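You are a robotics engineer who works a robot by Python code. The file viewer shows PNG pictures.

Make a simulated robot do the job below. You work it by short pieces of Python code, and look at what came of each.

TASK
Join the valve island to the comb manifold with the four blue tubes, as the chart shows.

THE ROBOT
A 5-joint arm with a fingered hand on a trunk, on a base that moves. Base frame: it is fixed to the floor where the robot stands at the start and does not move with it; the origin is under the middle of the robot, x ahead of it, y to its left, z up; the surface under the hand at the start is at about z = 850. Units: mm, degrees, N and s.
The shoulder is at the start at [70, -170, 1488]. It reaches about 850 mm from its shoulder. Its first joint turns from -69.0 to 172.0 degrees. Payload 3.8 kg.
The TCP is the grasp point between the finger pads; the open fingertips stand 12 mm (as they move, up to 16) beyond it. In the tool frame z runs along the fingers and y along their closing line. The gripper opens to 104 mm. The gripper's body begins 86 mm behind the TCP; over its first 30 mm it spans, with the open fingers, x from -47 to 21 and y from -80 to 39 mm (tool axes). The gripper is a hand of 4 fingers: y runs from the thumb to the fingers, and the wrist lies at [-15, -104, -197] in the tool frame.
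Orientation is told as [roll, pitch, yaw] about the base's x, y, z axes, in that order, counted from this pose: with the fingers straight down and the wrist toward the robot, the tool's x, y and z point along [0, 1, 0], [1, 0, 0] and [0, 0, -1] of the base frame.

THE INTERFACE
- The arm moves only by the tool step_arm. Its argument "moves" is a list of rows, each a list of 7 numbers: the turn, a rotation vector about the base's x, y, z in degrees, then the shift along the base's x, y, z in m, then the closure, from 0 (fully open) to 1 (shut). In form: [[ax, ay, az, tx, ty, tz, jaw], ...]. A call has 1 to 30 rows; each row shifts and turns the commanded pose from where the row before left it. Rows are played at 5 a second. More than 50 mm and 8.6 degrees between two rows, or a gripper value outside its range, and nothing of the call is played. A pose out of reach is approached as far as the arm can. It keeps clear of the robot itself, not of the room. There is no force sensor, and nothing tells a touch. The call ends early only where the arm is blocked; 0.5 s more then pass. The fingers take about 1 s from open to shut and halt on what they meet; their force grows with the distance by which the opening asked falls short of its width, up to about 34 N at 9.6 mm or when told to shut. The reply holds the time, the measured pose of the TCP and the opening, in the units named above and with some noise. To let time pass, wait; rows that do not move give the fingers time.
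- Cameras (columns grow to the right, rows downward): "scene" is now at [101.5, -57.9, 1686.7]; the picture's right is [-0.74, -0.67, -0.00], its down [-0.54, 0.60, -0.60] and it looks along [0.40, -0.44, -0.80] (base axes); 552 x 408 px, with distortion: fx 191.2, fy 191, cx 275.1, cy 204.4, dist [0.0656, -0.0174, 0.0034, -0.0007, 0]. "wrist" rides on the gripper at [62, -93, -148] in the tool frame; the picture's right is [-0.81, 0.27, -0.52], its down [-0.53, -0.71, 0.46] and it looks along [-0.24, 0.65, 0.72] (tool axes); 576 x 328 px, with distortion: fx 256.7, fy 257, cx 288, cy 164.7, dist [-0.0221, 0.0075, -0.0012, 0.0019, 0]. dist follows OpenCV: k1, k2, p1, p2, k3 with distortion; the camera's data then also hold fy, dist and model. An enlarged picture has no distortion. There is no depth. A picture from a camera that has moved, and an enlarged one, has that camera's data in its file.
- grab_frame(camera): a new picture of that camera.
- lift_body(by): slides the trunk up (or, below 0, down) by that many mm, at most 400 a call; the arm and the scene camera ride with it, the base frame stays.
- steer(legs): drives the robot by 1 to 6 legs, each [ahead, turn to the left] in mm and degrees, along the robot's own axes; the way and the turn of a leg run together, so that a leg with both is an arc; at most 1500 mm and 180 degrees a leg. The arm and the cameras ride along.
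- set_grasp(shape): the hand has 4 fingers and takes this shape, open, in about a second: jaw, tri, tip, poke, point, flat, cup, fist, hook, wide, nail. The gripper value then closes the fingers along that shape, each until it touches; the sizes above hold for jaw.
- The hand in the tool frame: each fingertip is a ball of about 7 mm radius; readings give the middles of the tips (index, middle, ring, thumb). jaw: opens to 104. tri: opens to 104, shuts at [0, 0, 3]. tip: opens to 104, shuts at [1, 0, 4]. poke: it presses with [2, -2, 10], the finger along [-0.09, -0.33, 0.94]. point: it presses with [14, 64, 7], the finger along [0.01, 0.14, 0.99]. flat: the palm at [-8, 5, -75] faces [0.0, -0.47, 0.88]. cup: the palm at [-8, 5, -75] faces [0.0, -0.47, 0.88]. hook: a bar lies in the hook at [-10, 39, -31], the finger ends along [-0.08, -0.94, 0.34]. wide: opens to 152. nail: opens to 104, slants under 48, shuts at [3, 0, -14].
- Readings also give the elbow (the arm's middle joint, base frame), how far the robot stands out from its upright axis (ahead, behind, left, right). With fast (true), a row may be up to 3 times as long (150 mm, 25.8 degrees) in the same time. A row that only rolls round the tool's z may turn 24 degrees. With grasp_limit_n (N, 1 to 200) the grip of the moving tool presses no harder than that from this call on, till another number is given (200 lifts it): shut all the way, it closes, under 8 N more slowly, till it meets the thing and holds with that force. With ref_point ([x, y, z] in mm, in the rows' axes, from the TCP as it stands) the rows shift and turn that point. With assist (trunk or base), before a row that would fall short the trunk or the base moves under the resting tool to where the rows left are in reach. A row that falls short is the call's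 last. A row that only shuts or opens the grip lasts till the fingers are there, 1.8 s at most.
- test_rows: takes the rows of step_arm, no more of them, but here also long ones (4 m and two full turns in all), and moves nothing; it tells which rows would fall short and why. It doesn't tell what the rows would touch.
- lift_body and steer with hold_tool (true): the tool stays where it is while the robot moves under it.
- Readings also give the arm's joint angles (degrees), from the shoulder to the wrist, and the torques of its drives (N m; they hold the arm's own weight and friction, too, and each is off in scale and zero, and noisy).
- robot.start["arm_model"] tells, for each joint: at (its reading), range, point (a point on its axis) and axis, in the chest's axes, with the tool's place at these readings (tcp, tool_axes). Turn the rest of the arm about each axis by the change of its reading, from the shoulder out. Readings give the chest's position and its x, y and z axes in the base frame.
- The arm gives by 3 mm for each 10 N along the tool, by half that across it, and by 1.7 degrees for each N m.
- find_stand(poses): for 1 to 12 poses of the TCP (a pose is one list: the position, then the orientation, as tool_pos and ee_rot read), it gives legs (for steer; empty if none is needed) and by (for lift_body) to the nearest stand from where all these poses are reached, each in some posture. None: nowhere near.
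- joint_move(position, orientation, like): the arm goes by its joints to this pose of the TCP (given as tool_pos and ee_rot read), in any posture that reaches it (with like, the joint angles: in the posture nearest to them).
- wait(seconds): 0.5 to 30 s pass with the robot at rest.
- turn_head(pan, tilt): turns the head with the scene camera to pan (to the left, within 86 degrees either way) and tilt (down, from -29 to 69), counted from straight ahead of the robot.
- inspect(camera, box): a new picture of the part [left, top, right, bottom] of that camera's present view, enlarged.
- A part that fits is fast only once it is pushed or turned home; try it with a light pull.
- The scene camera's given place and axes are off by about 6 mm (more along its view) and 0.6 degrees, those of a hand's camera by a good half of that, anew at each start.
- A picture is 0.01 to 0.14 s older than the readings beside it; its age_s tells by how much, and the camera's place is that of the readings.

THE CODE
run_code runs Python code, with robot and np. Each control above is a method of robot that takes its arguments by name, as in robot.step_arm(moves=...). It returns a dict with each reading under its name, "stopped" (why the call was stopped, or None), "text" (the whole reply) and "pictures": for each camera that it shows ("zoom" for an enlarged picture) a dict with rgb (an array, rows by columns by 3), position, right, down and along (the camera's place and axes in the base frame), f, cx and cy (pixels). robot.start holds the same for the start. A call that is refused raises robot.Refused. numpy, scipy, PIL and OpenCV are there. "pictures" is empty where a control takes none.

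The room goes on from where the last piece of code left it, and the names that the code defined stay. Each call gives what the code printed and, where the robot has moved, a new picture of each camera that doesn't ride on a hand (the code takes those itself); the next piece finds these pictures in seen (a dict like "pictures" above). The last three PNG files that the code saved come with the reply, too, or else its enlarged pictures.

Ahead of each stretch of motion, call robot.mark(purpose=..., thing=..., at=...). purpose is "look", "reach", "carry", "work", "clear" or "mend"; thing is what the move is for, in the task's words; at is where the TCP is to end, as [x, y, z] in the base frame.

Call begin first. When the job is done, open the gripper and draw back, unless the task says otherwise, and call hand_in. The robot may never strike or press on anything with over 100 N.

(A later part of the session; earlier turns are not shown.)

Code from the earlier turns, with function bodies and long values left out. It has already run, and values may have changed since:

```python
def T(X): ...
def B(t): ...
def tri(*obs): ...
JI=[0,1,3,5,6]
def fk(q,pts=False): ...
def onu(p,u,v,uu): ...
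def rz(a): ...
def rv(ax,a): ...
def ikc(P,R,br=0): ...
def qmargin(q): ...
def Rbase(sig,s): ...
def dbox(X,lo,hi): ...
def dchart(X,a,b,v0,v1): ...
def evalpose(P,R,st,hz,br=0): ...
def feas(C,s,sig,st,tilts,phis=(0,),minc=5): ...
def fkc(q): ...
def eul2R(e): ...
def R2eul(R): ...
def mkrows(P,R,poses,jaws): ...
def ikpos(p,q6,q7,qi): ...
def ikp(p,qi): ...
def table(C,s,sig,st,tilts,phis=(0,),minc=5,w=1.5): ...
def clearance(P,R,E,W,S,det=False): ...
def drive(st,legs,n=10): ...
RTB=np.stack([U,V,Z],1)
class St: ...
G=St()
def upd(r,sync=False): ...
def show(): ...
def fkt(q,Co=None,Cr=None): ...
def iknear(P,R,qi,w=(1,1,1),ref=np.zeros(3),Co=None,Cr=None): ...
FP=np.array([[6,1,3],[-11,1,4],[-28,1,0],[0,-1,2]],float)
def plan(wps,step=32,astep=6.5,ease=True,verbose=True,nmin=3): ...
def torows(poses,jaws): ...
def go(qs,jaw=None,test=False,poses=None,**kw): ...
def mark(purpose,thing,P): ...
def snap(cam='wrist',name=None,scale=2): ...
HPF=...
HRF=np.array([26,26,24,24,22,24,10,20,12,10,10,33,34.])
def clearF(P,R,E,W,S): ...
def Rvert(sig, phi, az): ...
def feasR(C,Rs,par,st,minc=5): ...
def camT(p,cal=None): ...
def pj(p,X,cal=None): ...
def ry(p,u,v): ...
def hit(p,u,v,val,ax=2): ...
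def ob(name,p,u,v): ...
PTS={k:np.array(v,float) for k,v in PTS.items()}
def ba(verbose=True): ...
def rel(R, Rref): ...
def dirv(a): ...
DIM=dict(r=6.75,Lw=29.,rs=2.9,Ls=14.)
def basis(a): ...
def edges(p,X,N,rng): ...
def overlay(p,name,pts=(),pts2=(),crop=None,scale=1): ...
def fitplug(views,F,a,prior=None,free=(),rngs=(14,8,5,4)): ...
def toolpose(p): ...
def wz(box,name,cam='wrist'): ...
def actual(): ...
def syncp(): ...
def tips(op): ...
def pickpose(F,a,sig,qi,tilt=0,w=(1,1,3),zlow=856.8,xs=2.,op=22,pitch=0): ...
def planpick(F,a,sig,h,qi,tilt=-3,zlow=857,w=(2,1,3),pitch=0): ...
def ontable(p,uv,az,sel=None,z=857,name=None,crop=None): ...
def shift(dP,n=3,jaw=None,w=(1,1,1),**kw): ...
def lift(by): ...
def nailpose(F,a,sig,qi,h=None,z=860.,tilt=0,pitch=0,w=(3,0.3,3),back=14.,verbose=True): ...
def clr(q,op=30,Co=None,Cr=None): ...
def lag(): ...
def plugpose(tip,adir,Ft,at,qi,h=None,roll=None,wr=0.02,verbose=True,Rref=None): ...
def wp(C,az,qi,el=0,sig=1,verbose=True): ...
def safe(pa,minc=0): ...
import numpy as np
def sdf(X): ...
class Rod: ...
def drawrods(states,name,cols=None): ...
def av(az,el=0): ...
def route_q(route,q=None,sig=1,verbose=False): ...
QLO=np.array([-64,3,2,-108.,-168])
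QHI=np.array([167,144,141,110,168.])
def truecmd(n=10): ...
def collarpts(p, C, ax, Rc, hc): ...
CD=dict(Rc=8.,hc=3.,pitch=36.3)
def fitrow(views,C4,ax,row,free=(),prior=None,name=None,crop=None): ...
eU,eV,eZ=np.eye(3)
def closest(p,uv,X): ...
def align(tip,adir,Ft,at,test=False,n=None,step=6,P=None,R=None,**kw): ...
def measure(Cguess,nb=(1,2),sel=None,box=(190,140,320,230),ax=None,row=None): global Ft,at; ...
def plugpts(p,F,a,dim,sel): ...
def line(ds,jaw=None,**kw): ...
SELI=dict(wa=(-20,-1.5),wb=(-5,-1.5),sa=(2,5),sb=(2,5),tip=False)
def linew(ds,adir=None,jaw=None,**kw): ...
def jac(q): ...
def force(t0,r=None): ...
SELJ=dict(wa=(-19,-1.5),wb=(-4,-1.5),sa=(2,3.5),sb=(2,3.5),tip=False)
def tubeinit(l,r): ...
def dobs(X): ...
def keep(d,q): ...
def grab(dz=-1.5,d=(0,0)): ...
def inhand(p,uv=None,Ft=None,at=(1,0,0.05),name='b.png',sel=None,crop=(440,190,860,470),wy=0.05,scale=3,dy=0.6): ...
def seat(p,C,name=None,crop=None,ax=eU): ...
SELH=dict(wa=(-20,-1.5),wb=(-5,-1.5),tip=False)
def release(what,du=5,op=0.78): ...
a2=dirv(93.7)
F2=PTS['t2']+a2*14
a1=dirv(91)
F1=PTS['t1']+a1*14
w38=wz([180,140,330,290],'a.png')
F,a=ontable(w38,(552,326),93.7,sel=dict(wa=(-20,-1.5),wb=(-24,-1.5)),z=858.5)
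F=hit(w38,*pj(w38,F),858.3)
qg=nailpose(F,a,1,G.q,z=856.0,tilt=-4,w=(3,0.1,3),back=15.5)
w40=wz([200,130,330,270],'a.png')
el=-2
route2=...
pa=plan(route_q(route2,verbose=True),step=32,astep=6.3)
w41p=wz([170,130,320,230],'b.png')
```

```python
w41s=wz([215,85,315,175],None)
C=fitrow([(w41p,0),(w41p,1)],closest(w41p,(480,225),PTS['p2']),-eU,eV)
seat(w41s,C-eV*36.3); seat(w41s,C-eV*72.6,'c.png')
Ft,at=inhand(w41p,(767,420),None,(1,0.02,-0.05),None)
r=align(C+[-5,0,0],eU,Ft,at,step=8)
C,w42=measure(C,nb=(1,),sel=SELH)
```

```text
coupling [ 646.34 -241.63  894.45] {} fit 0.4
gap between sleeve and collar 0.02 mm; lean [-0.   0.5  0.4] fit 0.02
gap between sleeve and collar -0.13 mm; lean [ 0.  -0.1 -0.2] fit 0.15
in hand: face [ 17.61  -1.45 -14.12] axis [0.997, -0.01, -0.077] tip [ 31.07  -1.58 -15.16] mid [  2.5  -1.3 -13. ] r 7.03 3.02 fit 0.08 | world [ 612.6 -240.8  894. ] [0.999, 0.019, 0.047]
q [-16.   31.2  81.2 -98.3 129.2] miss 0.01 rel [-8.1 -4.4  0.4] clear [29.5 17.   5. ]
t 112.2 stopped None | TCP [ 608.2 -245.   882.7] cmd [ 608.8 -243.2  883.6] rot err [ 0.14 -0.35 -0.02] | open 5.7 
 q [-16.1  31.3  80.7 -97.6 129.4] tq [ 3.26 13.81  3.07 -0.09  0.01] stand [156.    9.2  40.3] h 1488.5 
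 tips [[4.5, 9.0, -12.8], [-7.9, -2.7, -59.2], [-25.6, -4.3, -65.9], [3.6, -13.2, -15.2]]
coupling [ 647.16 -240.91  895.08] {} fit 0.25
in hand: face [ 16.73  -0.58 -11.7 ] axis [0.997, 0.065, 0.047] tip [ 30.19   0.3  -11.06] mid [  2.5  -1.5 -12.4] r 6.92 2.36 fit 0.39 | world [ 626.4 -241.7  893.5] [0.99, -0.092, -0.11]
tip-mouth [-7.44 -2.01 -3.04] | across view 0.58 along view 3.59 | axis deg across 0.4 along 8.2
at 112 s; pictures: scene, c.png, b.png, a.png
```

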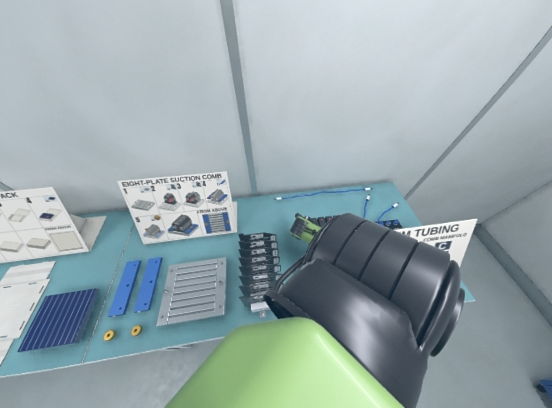

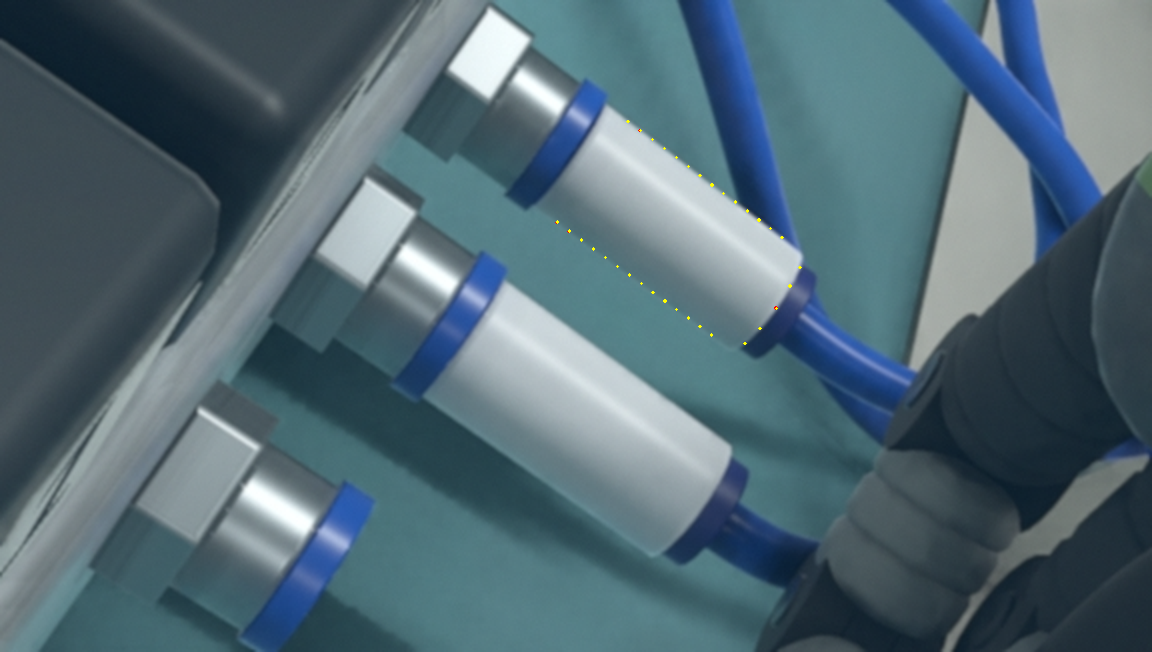

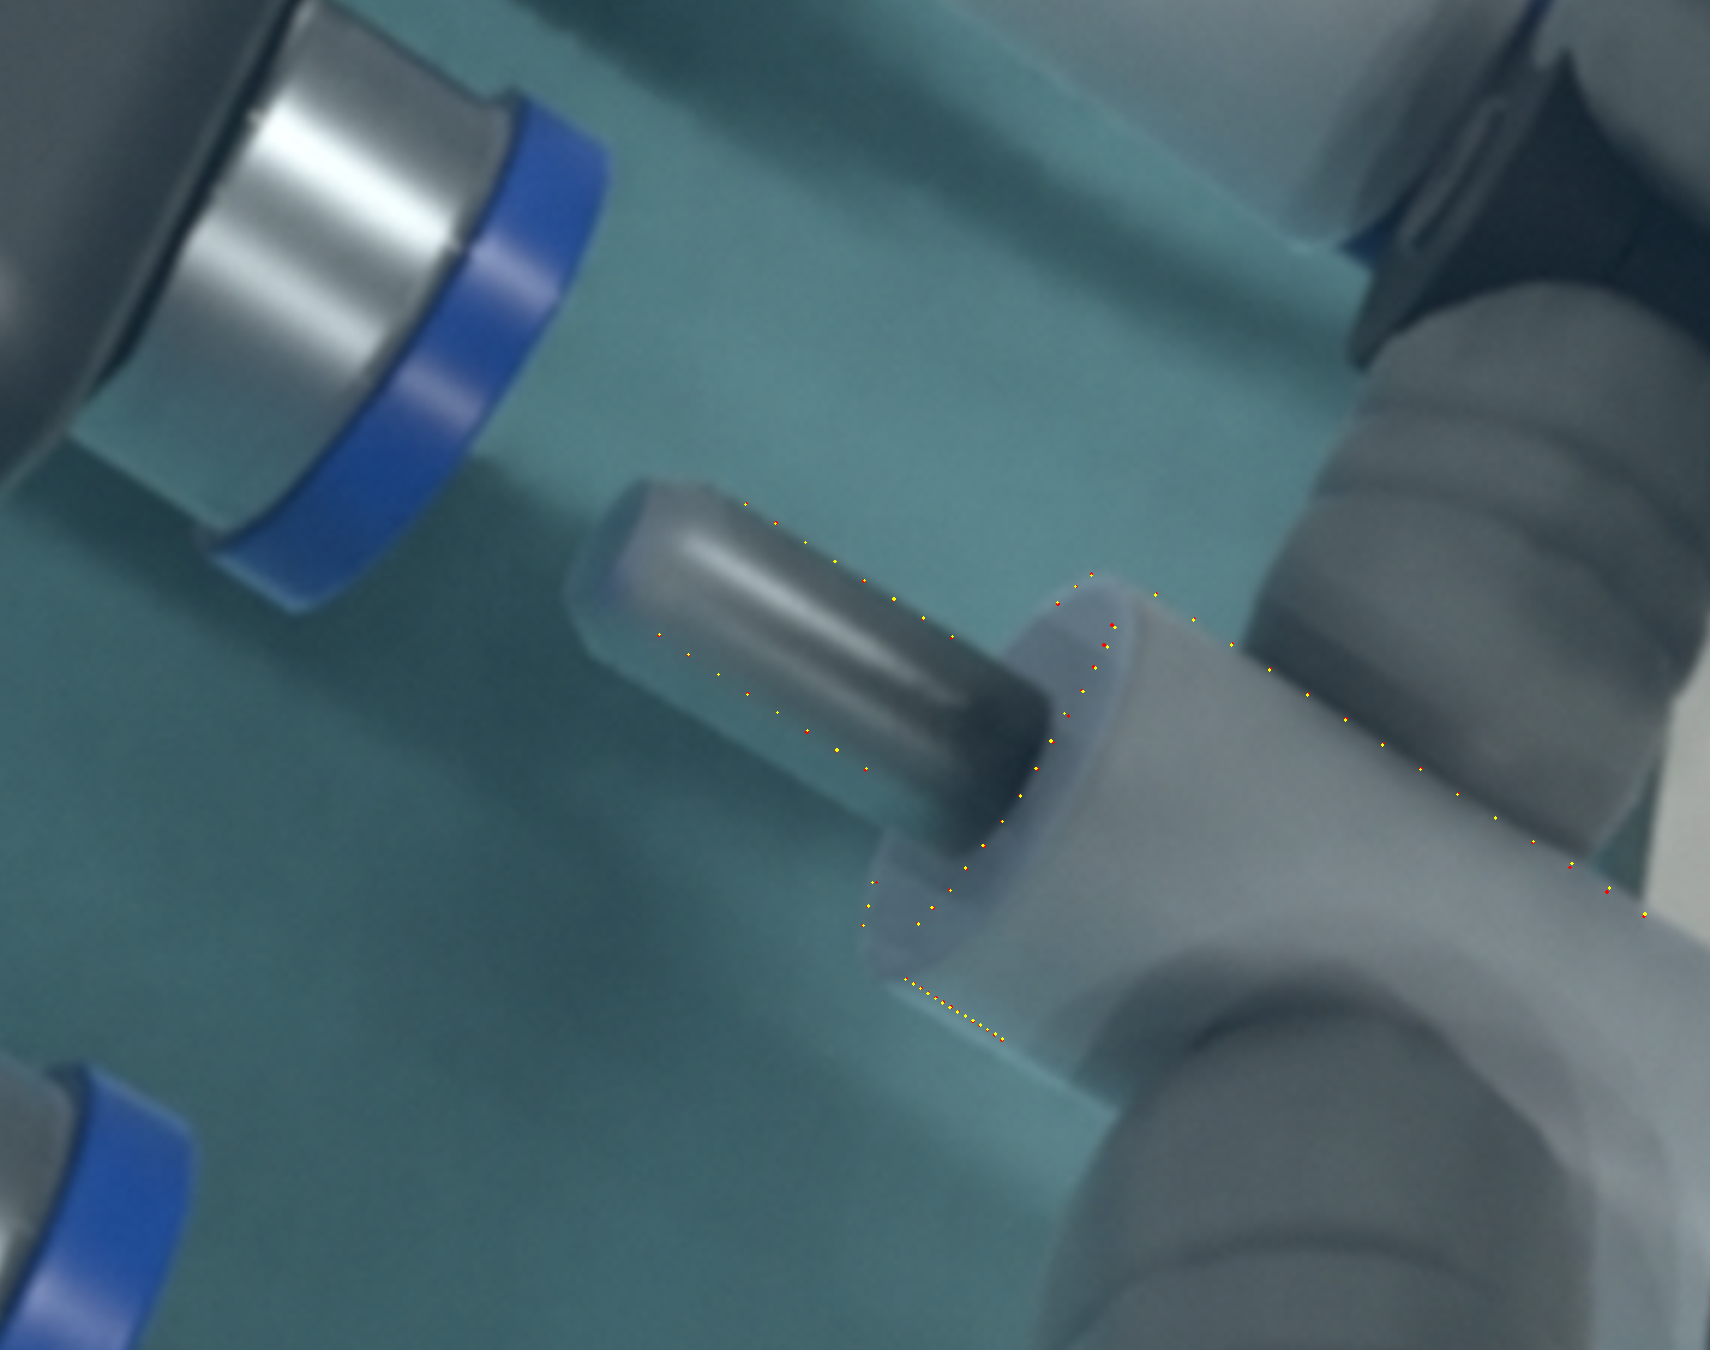

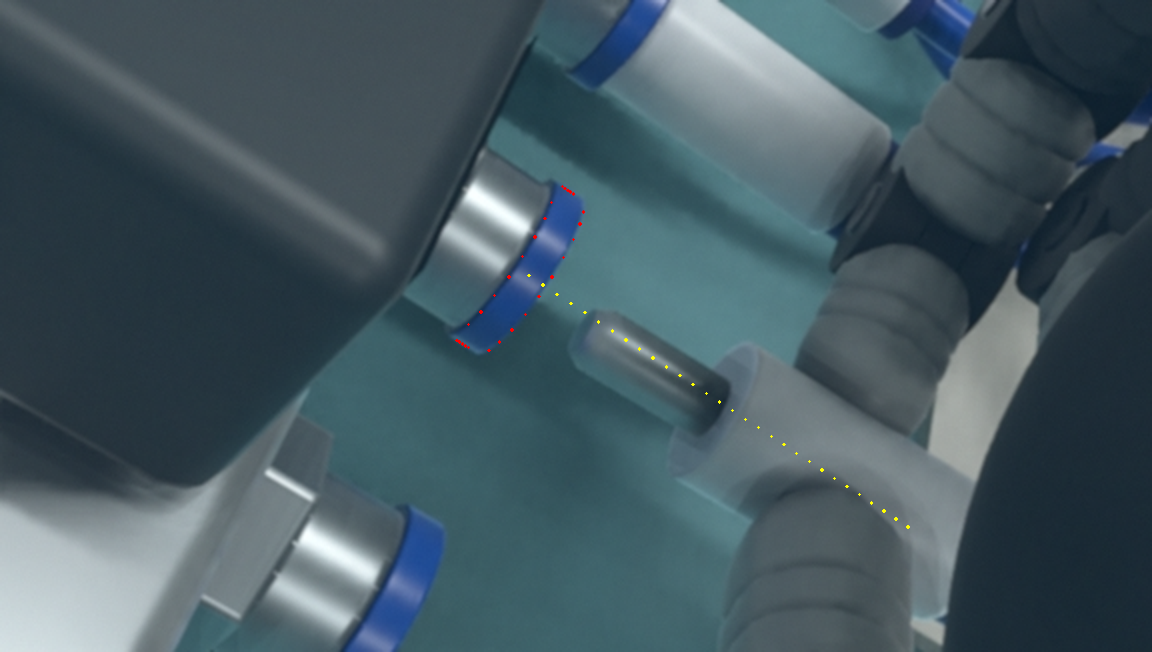

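```python
import inspect as _I
Ft=np.array([17.61,-1.45,-14.12]); at=np.array([0.997,-0.01,-0.077]); at/=np.linalg.norm(at)
w43=wz([190,140,320,230],'c.png')
full=snap('wrist','a.png')
print(SELH,SELI,SELJ,DIM,CD)
for l in G.log[-5:]: print(l['time'],np.array(l['joint torques'])[JI],np.array(l['joint angles'])[JI],l['chest position'],l['opening'])
show(); lag()
P,R=w43['state']['P'],w43['state']['R']
C=fitrow([(w43,0)],np.array([647.2,-240.9,895.1]),-eU,eV,prior=lambda c:(c-np.array([647.2,-240.9,895.1]))/1.0)
X,N=plugpts(w43,P+R@Ft,R@at,DIM,dict(SELH,near=True))
overlay(w43,'b.png',np.vstack([pj(w43,collarpts(w43,C,-eU,8,3)[0]),pj(w43,C-np.outer(np.arange(0,45,1.5),eU))]),pj(w43,X))
print('tip-mouth',(P+R@(Ft+at*13.5)-C).round(2),R@at)
```

```text
{'wa': (-20, -1.5), 'wb': (-5, -1.5), 'tip': False} {'wa': (-20, -1.5), 'wb': (-5, -1.5), 'sa': (2, 5), 'sb': (2, 5), 'tip': False} {'wa': (-19, -1.5), 'wb': (-4, -1.5), 'sa': (2, 3.5), 'sb': (2, 3.5), 'tip': False} {'r': 7.0, 'Lw': 28.0, 'rs': 3.0, 'Ls': 13.5} {'Rc': 8.0, 'hc': 3.0, 'pitch': 36.3}
100.9 [11.    9.11  3.87  0.26 -0.03] [ 17.4  25.7  35.2 -20.3  35.5] [148.5, -54.8, 1487.9] 22.6
102.6 [9.48 9.31 3.46 0.11 0.  ] [ 18.   25.7  34.  -19.4  35.3] [148.5, -54.6, 1487.9] 8.9
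103.6 [11.12 11.7   5.07  0.36  0.02] [ 12.6  27.3  46.5 -27.3  38.4] [149.8, -56.1, 1488.1] 9.0
109.8 [ 0.68 10.22  4.04 -0.28  0.03] [-20.4  31.2  85.2 -95.3 132.6] [149.8, -56.1, 1488.1] 6.4
112.2 [ 3.26 13.81  3.07 -0.09  0.01] [-16.1  31.3  80.7 -97.6 129.4] [146.7, -53.8, 1488.5] 5.7
t 112.2 stopped None | TCP [ 608.2 -245.   882.7] cmd [ 608.8 -243.2  883.6] rot err [ 0.14 -0.35 -0.02] | open 5.7 
 q [-16.1  31.3  80.7 -97.6 129.4] tq [ 3.26 13.81  3.07 -0.09  0.01] stand [156.    9.2  40.3] h 1488.5 
 tips [[4.5, 9.0, -12.8], [-7.9, -2.7, -59.2], [-25.6, -4.3, -65.9], [3.6, -13.2, -15.2]]
actual-cmd [ 0.03 -0.32 -0.3 ] tip heights [896.8 896.2]
coupling [ 647.36 -240.59  895.39] {} fit 0.14
tip-mouth [-6.43  0.09  0.37] [ 1. -0.  0.]
at 112 s; pictures: c.png, a.png, b.png
```

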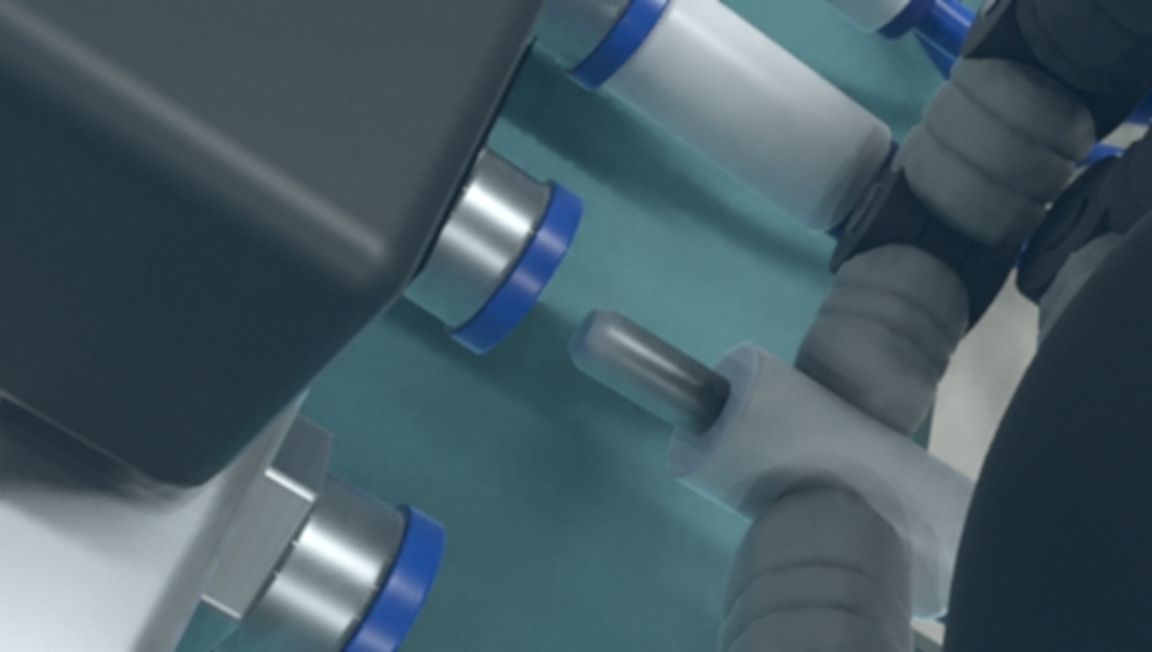

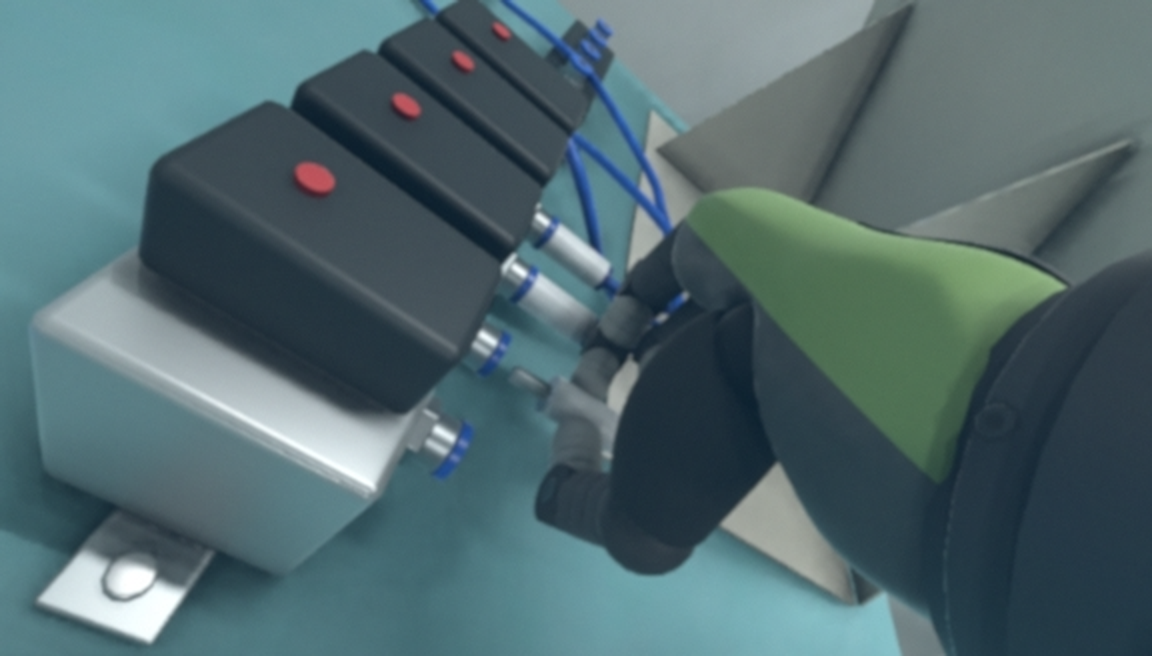

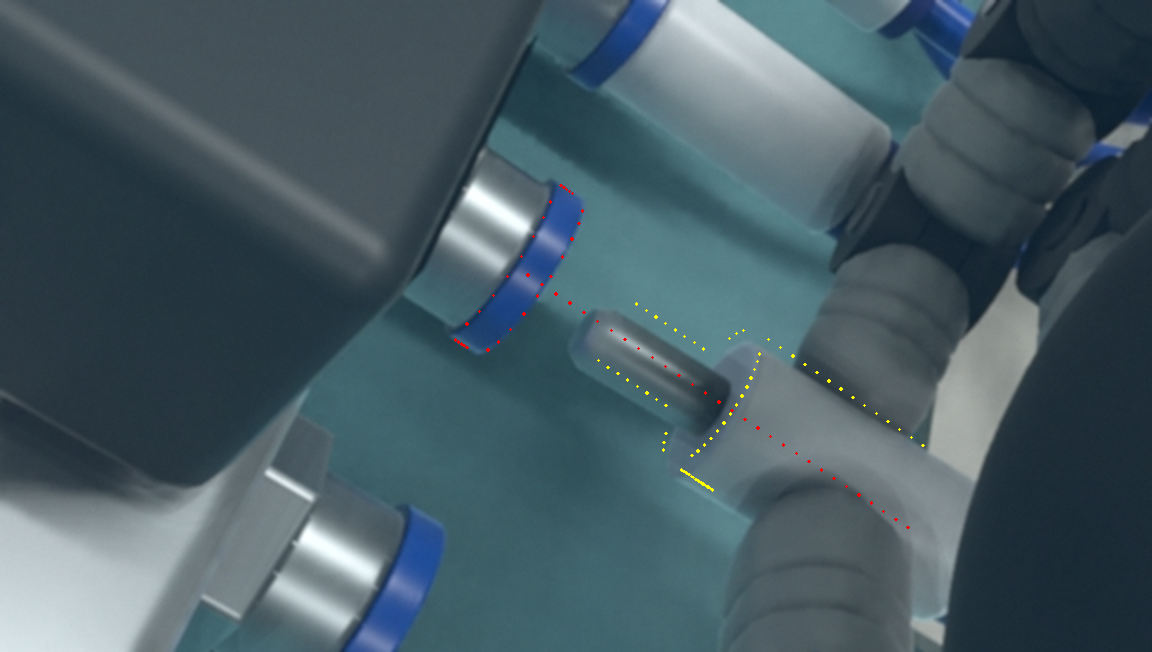

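```python
Ft2,at2=inhand(w43,(712,408),None,(1,-0.05,-0.08),'b.png',sel=dict(wa=(-20,-1.5),wb=(-5,-1.5),sa=(3,11),sb=(3,11),tip=False),crop=(420,200,1000,650),scale=2)
o,_=camT(w43); los=(C-o); los[0]=0; los/=np.linalg.norm(los); lat=np.cross(eU,los)
tip=P+R@(Ft2+at2*13.5); d=tip-C; print(d.round(2),'across',d@lat,'along',d@los,lat,los,R@at2)
print(np.array(G.log[-2]['fingertips']),np.array(G.log[-1]['fingertips']))
```

```text
in hand: face [ 16.63  -1.83 -12.75] axis [0.999, -0.023, -0.029] tip [ 30.12  -2.15 -13.13] mid [  2.5  -1.5 -12.3] r 7.05 3.02 fit 0.1 | world [ 626.4 -240.3  894.4] [0.999, 0.006, -0.047]
[-7.53  0.39 -1.64] across 1.3983380788697972 along 0.9481715089688417 [ 0.    0.74 -0.68] [ 0.   -0.68 -0.74] [ 1.    0.01 -0.05]
[[  4.8   8.5 -13. ]
 [ -7.9  -2.7 -59.2]
 [-25.6  -4.3 -65.9]
 [  3.3 -12.3 -15. ]] [[  4.5   9.  -12.8]
 [ -7.9  -2.7 -59.2]
 [-25.6  -4.3 -65.9]
 [  3.6 -13.2 -15.2]]
at 112 s; pictures: b.png
```

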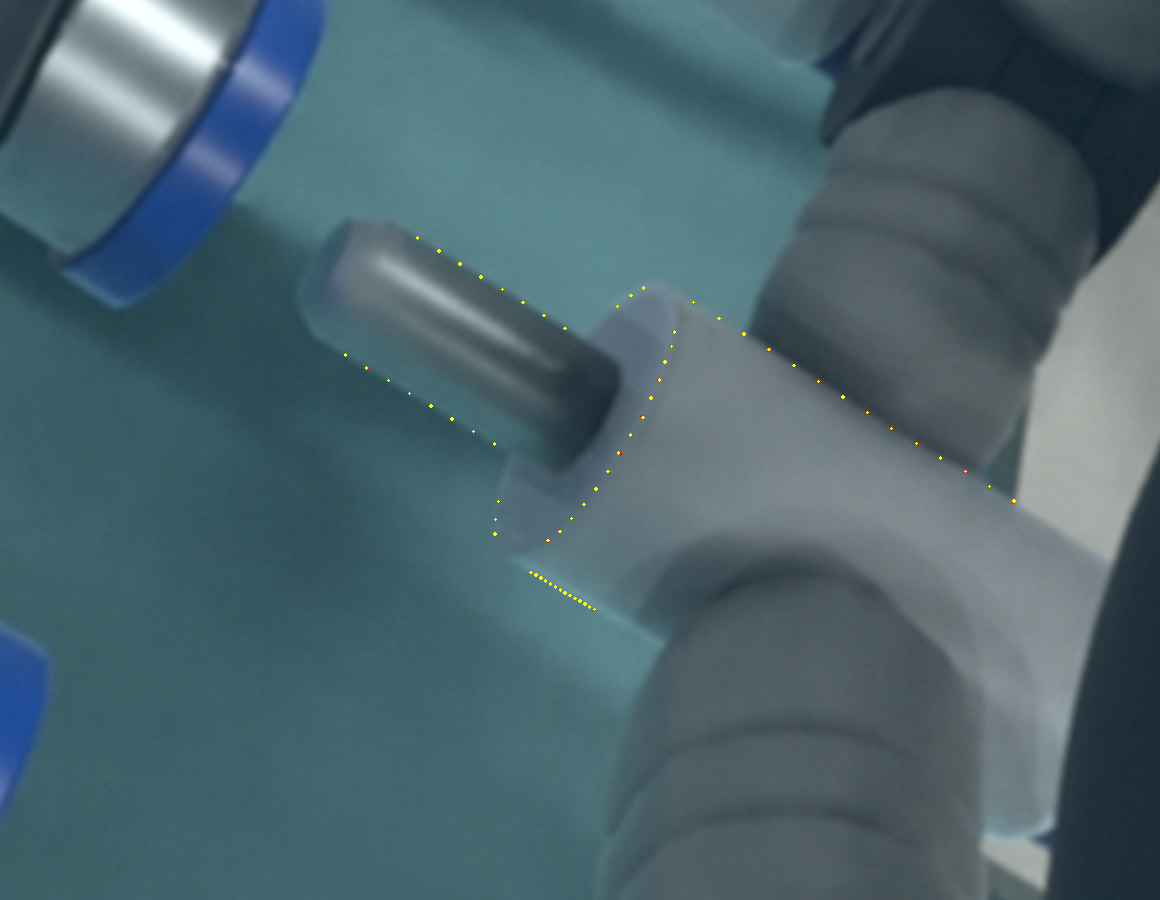

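```python
Ft,at=Ft2,at2
def feed(tips,adir,Ft,at,P,R,fr=None,**kw):
    """take the stem tip (pose P,R as seen) through the listed points; the axis is brought to adir by the shares fr"""
    Ftc=G.R.T@(P+R@Ft-G.P); atc=G.R.T@R@at; a0=G.R@atc; qs=[]; q=G.q
    for i,t in enumerate(tips):
        f=1 if fr is None or i>=len(fr) else fr[i]
        q=plugpose(np.array(t,float),a0+(np.array(adir)-a0)*f,Ftc,atc,q,verbose=False); qs.append(q)
    return go(qs,**kw)
mark('work','blue tube coupling into valve 2',G.P+[22,0,0])
T0=np.array(G.r['joint torques'])[JI]
r=feed([C+[-5.5,0,-0.3],C+[-3.5,0,0],C+[-1,0,0],C+[1.5,0,0]],eU,Ft,at,P,R,fr=[.7,1])
force(T0); lag()
w44=wz([190,140,320,230],'c.png')
```

```text
t 113.3 stopped None | TCP [ 617.5 -245.   883.6] cmd [ 618.3 -243.3  883.7] rot err [-0.18  0.17 -0.09] | open 5.6 
 q [-16.1  31.8  80.9 -96.5 131.1] tq [ 2.2  12.45  2.93 -0.12 -0.02] stand [157.8   9.3  40.3] h 1488.6 
 tips [[4.5, 9.0, -12.8], [-7.9, -2.7, -59.2], [-25.6, -4.3, -65.9], [3.6, -13.2, -15.2]]
hand pushes with [-1.1 -0.1 -2. ] N; rest [-0.28 -0.34  0.33 -0.    0.02]
actual-cmd [-0.51 -0.21  0.11] tip heights [897.6 897. ]
at 113 s; pictures: scene, c.png
```

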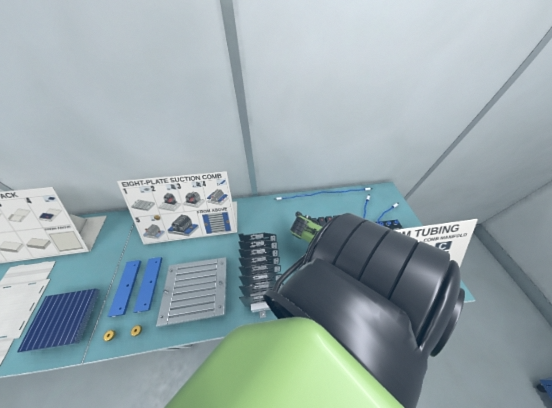

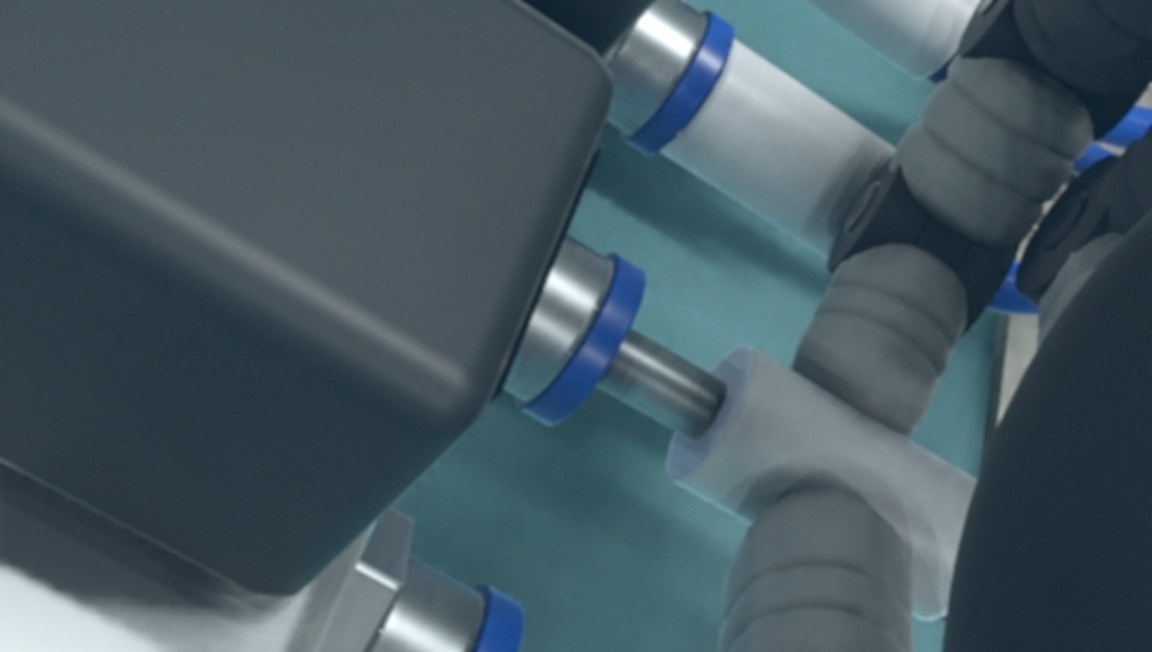

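```python
T0=np.array(G.r['joint torques'])[JI]
r=linew([(3,.3,0),(6,.7,-.3),(9,1.2,-.6),(12,1.7,-.9),(15,2,-1.1),(18,2.2,-1.2)],grasp_limit_n=20)
force(T0); lag()
w45=wz([190,140,320,230],'c.png')
```

```text
t 114.9 stopped None | TCP [ 632.3 -244.3  884.8] cmd [ 636.3 -241.   882.5] rot err [-0.46 -0.22 -0.54] | open 5.0 
 q [-13.5  32.1  77.9 -95.6 130.3] tq [ 8.87 18.04  5.37  1.15  0.22] stand [155.9   9.3  40.3] h 1488.7 
 tips [[2.3, 8.7, -13.2], [-7.9, -2.7, -59.2], [-25.6, -4.3, -65.9], [1.3, -13.2, -16.1]]
hand pushes with [9.  2.7 6.6] N; rest [ 0.68  0.76 -0.82  0.01 -0.05]
actual-cmd [-5.88 -2.12  1.64] tip heights [898.3 898.3]
at 115 s; pictures: scene, c.png
```

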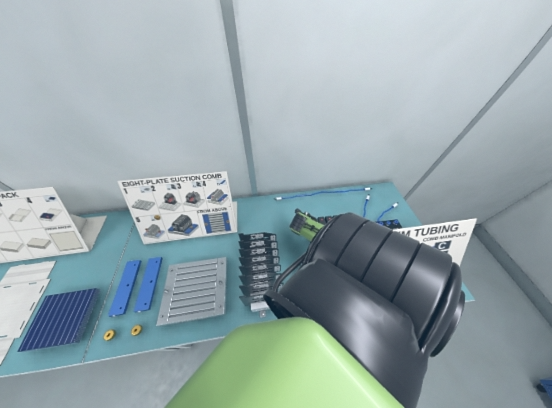

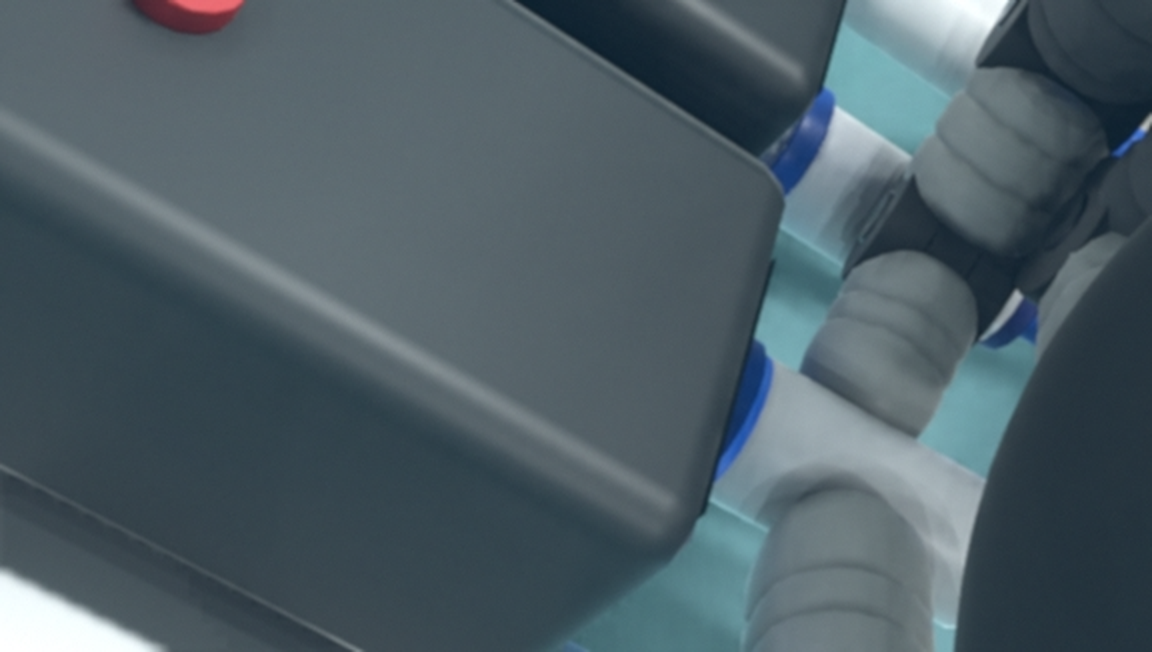

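```python
w46=wz([240,150,330,240],'c.png'); w46b=wz([200,190,290,280],'a.png')
print(w46['rgb'].shape)
def dots(p,Cs,name):
    X=[]
    for c in Cs:
        X.append(collarpts(p,c,-eU,8,3)[0])
    Y=[plugpts(p,c,eU,DIM,dict(wa=(-28,-1),wb=(-28,-1),sa=None,sb=None,tip=False,front=False,rear=True))[0] for c in Cs]
    overlay(p,name,pj(p,np.vstack(X)),pj(p,np.vstack(Y)))
dots(w46,[C,C-eV*36.3],'c.png'); dots(w46b,[C,C+eV*36.3],'a.png')
```

```text
(326, 576, 3)
at 115 s; pictures: c.png, a.png
```

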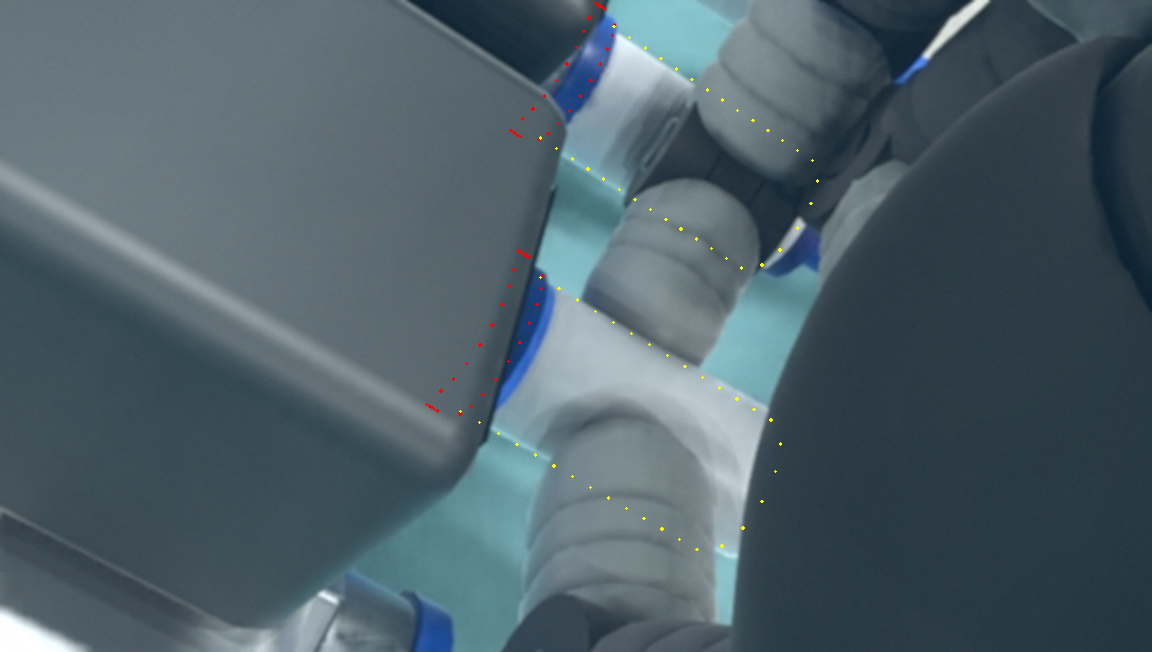

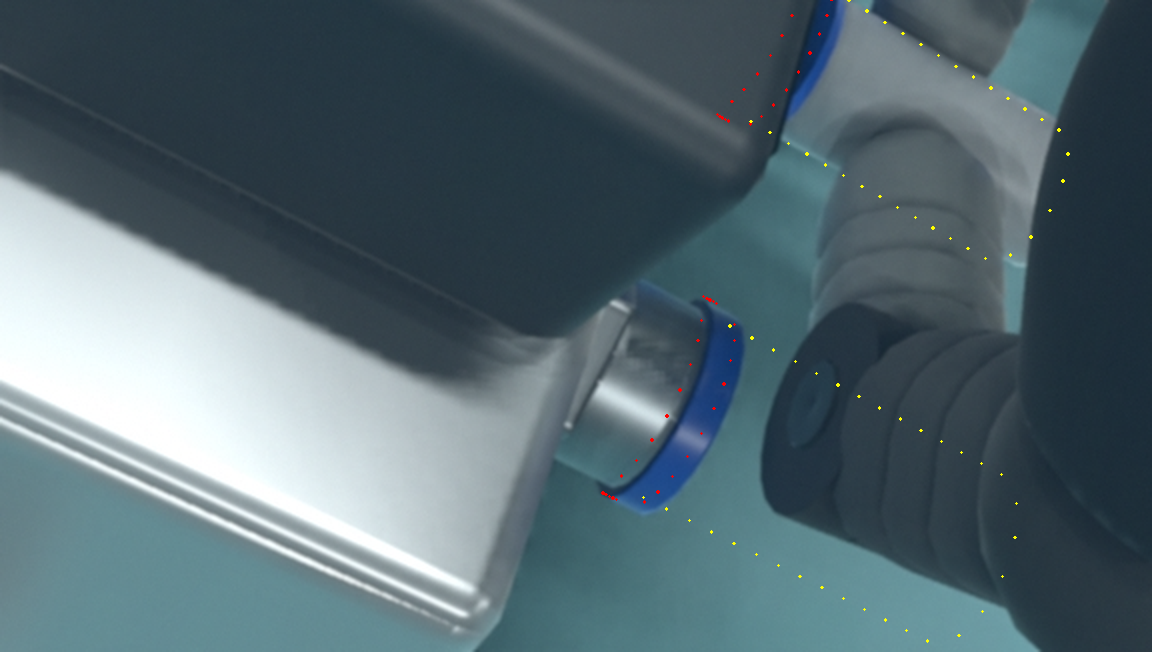

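```python
Pa=actual()[0]
r=linew([(-4,-.5,.2),(-9,-1.2,.6),(-14,-1.8,.9)])
force(T0); Pb=lag()[0]; print('hand returned',(Pb-Pa).round(2))
w47=wz([240,150,330,240],'c.png'); dots(w47,[C,C-eV*36.3],'c.png')
```

```text
t 115.7 stopped None | TCP [ 629.  -243.9  884.7] cmd [ 622.3 -242.8  883.4] rot err [-0.09 -0.52 -0.  ] | open 5.0 
 q [-15.2  32.2  80.2 -95.8 131. ] tq [-1.54  7.48  2.85 -1.12 -0.1 ] stand [160.1   8.8  40.3] h 1488.6 
 tips [[2.3, 8.7, -13.2], [-7.9, -2.7, -59.2], [-25.6, -4.3, -65.9], [2.9, -13.1, -14.4]]
hand pushes with [-6.5  0.2 -0.7] N; rest [-0.82 -1.99  1.02 -0.05  0.11]
actual-cmd [ 7.62 -0.58  0.89] tip heights [898.4 896.9]
hand returned [-0.5  -0.31  0.16]
at 116 s; pictures: scene, c.png
```

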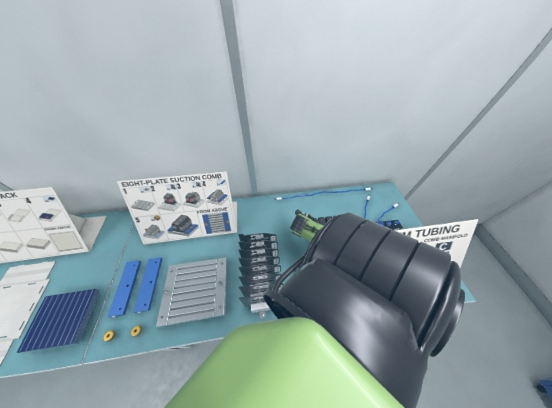

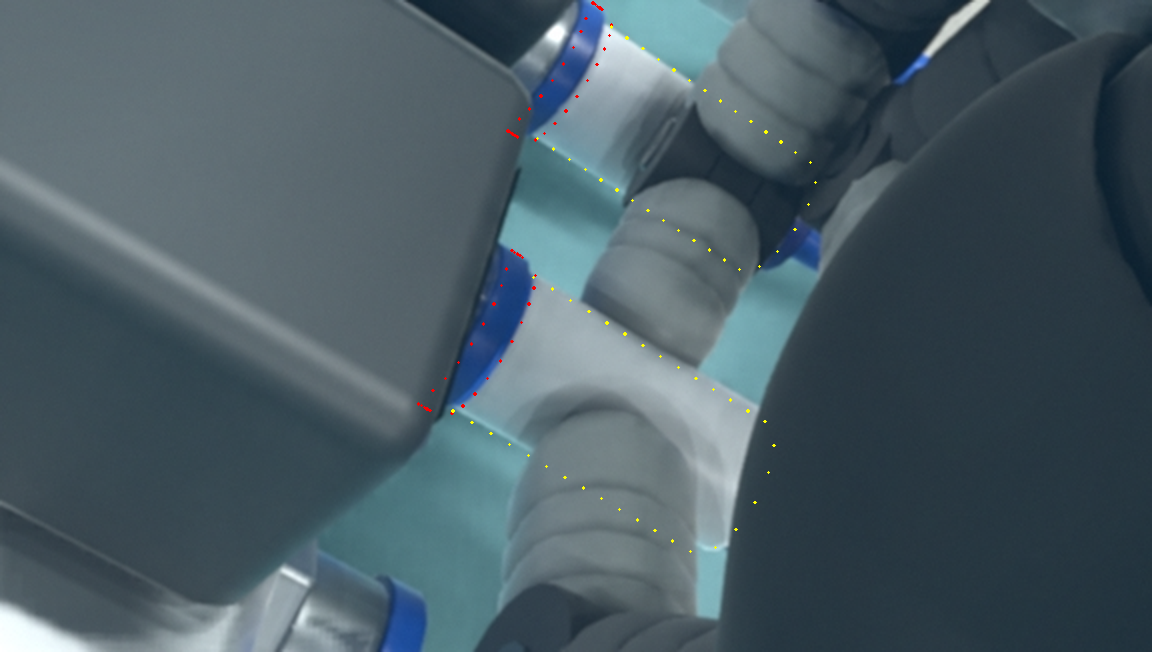

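```python
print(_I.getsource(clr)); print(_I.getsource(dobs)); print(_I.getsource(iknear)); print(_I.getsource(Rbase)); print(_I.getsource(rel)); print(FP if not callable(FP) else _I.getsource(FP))
print(F1,a1,F2,a2,route2)
for l in G.log[-14:]: print(l['time'],(RTB.T@np.array(l['tool_pos'])).round(0),np.array(l['joint angles'])[JI],l['opening'])
```

```text
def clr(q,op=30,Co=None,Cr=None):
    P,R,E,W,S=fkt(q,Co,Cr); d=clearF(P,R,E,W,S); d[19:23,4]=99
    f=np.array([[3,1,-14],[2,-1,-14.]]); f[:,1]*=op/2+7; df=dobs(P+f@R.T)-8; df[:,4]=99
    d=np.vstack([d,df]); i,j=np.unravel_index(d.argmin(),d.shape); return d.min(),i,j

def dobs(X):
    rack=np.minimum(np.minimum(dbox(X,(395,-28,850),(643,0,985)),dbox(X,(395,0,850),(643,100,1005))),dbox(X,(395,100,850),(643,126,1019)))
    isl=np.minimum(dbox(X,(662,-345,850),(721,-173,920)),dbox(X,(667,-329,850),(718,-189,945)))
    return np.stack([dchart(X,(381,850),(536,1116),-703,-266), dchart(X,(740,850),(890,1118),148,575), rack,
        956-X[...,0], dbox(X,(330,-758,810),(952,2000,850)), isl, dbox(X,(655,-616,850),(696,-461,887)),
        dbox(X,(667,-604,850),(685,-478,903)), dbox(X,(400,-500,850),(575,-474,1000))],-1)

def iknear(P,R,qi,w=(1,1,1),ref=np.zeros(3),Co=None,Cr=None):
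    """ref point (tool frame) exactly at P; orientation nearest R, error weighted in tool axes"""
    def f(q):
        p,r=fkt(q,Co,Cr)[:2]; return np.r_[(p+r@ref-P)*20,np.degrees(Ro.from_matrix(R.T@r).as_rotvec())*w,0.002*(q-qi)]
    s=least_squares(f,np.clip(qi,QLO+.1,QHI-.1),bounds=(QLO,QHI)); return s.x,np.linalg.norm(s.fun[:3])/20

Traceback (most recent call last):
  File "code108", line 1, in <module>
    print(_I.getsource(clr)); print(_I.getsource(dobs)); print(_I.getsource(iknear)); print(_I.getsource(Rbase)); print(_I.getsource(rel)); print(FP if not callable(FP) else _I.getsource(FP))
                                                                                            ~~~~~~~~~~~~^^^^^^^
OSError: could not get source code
at 116 s; pictures: none, as the robot has not moved
```

```python
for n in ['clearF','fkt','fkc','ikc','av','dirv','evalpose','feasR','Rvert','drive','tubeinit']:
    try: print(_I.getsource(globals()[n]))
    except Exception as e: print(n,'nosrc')
print(HPF,HRF)
print(F1,a1,F2,a2,route2)
for l in G.log[-14:]: print(l['time'],(RTB.T@np.array(l['tool_pos'])).round(0),np.array(l['joint angles'])[JI],l['opening'])
print(QLO,QHI)
```

```text
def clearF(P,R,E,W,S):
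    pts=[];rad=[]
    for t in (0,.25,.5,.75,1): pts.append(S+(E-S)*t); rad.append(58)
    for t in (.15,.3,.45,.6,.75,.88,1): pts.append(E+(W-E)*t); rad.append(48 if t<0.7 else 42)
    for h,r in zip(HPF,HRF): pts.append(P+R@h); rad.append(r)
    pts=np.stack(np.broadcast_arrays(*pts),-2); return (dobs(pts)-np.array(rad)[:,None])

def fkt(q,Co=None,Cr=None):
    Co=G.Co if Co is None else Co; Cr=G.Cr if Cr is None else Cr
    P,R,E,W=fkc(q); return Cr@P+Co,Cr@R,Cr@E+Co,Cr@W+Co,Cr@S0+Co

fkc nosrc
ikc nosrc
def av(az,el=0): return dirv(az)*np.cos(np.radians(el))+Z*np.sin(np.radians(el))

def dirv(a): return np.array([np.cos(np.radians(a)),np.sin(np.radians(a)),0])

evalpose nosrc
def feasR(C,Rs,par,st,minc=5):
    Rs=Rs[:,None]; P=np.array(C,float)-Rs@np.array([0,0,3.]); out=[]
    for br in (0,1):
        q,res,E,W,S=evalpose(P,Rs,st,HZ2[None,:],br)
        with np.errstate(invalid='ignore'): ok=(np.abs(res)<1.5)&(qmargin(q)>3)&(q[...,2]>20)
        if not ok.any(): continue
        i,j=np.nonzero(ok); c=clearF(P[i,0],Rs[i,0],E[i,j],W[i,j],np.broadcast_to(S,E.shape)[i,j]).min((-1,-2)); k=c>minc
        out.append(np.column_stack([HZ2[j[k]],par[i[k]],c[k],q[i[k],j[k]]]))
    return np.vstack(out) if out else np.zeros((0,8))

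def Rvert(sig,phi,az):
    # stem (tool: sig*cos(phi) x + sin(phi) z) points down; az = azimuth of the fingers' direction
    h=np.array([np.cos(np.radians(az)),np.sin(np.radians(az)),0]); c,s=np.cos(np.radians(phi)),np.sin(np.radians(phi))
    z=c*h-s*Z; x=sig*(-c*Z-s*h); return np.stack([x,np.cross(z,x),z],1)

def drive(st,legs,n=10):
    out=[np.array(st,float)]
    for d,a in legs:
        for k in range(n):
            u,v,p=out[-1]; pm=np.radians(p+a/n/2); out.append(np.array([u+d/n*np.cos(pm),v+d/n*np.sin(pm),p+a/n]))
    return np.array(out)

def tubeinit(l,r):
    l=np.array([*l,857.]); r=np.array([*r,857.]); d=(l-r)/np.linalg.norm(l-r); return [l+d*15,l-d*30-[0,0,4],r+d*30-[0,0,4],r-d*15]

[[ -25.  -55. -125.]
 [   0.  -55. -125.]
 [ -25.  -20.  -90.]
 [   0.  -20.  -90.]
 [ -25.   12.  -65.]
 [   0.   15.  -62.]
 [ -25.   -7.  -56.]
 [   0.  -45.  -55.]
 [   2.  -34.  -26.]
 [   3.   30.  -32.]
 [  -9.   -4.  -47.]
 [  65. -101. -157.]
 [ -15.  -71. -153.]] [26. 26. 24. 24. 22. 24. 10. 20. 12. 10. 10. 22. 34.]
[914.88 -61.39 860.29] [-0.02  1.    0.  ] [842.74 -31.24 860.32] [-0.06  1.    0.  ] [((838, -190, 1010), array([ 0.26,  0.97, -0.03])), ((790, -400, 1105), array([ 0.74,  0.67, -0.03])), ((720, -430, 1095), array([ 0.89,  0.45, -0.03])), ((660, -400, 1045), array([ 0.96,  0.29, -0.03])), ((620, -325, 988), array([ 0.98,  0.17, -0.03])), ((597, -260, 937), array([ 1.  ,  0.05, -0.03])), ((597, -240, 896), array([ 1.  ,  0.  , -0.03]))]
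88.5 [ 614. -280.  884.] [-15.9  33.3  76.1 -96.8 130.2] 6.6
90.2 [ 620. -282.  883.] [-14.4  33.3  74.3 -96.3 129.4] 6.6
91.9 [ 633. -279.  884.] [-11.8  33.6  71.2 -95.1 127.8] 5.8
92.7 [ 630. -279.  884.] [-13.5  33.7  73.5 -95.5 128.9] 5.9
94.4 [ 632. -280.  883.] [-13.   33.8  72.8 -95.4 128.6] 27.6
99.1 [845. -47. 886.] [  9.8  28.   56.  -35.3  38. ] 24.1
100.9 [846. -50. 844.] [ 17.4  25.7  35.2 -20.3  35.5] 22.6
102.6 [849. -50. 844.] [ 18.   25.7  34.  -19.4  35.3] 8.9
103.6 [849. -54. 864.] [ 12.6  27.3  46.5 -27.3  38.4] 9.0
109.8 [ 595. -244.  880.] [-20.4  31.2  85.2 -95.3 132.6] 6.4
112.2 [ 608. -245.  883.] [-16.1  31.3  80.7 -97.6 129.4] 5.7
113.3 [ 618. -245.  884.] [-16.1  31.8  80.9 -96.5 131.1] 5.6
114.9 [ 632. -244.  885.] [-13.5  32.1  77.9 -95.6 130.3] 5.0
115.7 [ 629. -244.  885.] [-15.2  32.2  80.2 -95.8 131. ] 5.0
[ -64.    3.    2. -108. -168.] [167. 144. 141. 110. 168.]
at 116 s; pictures: none, as the robot has not moved
```

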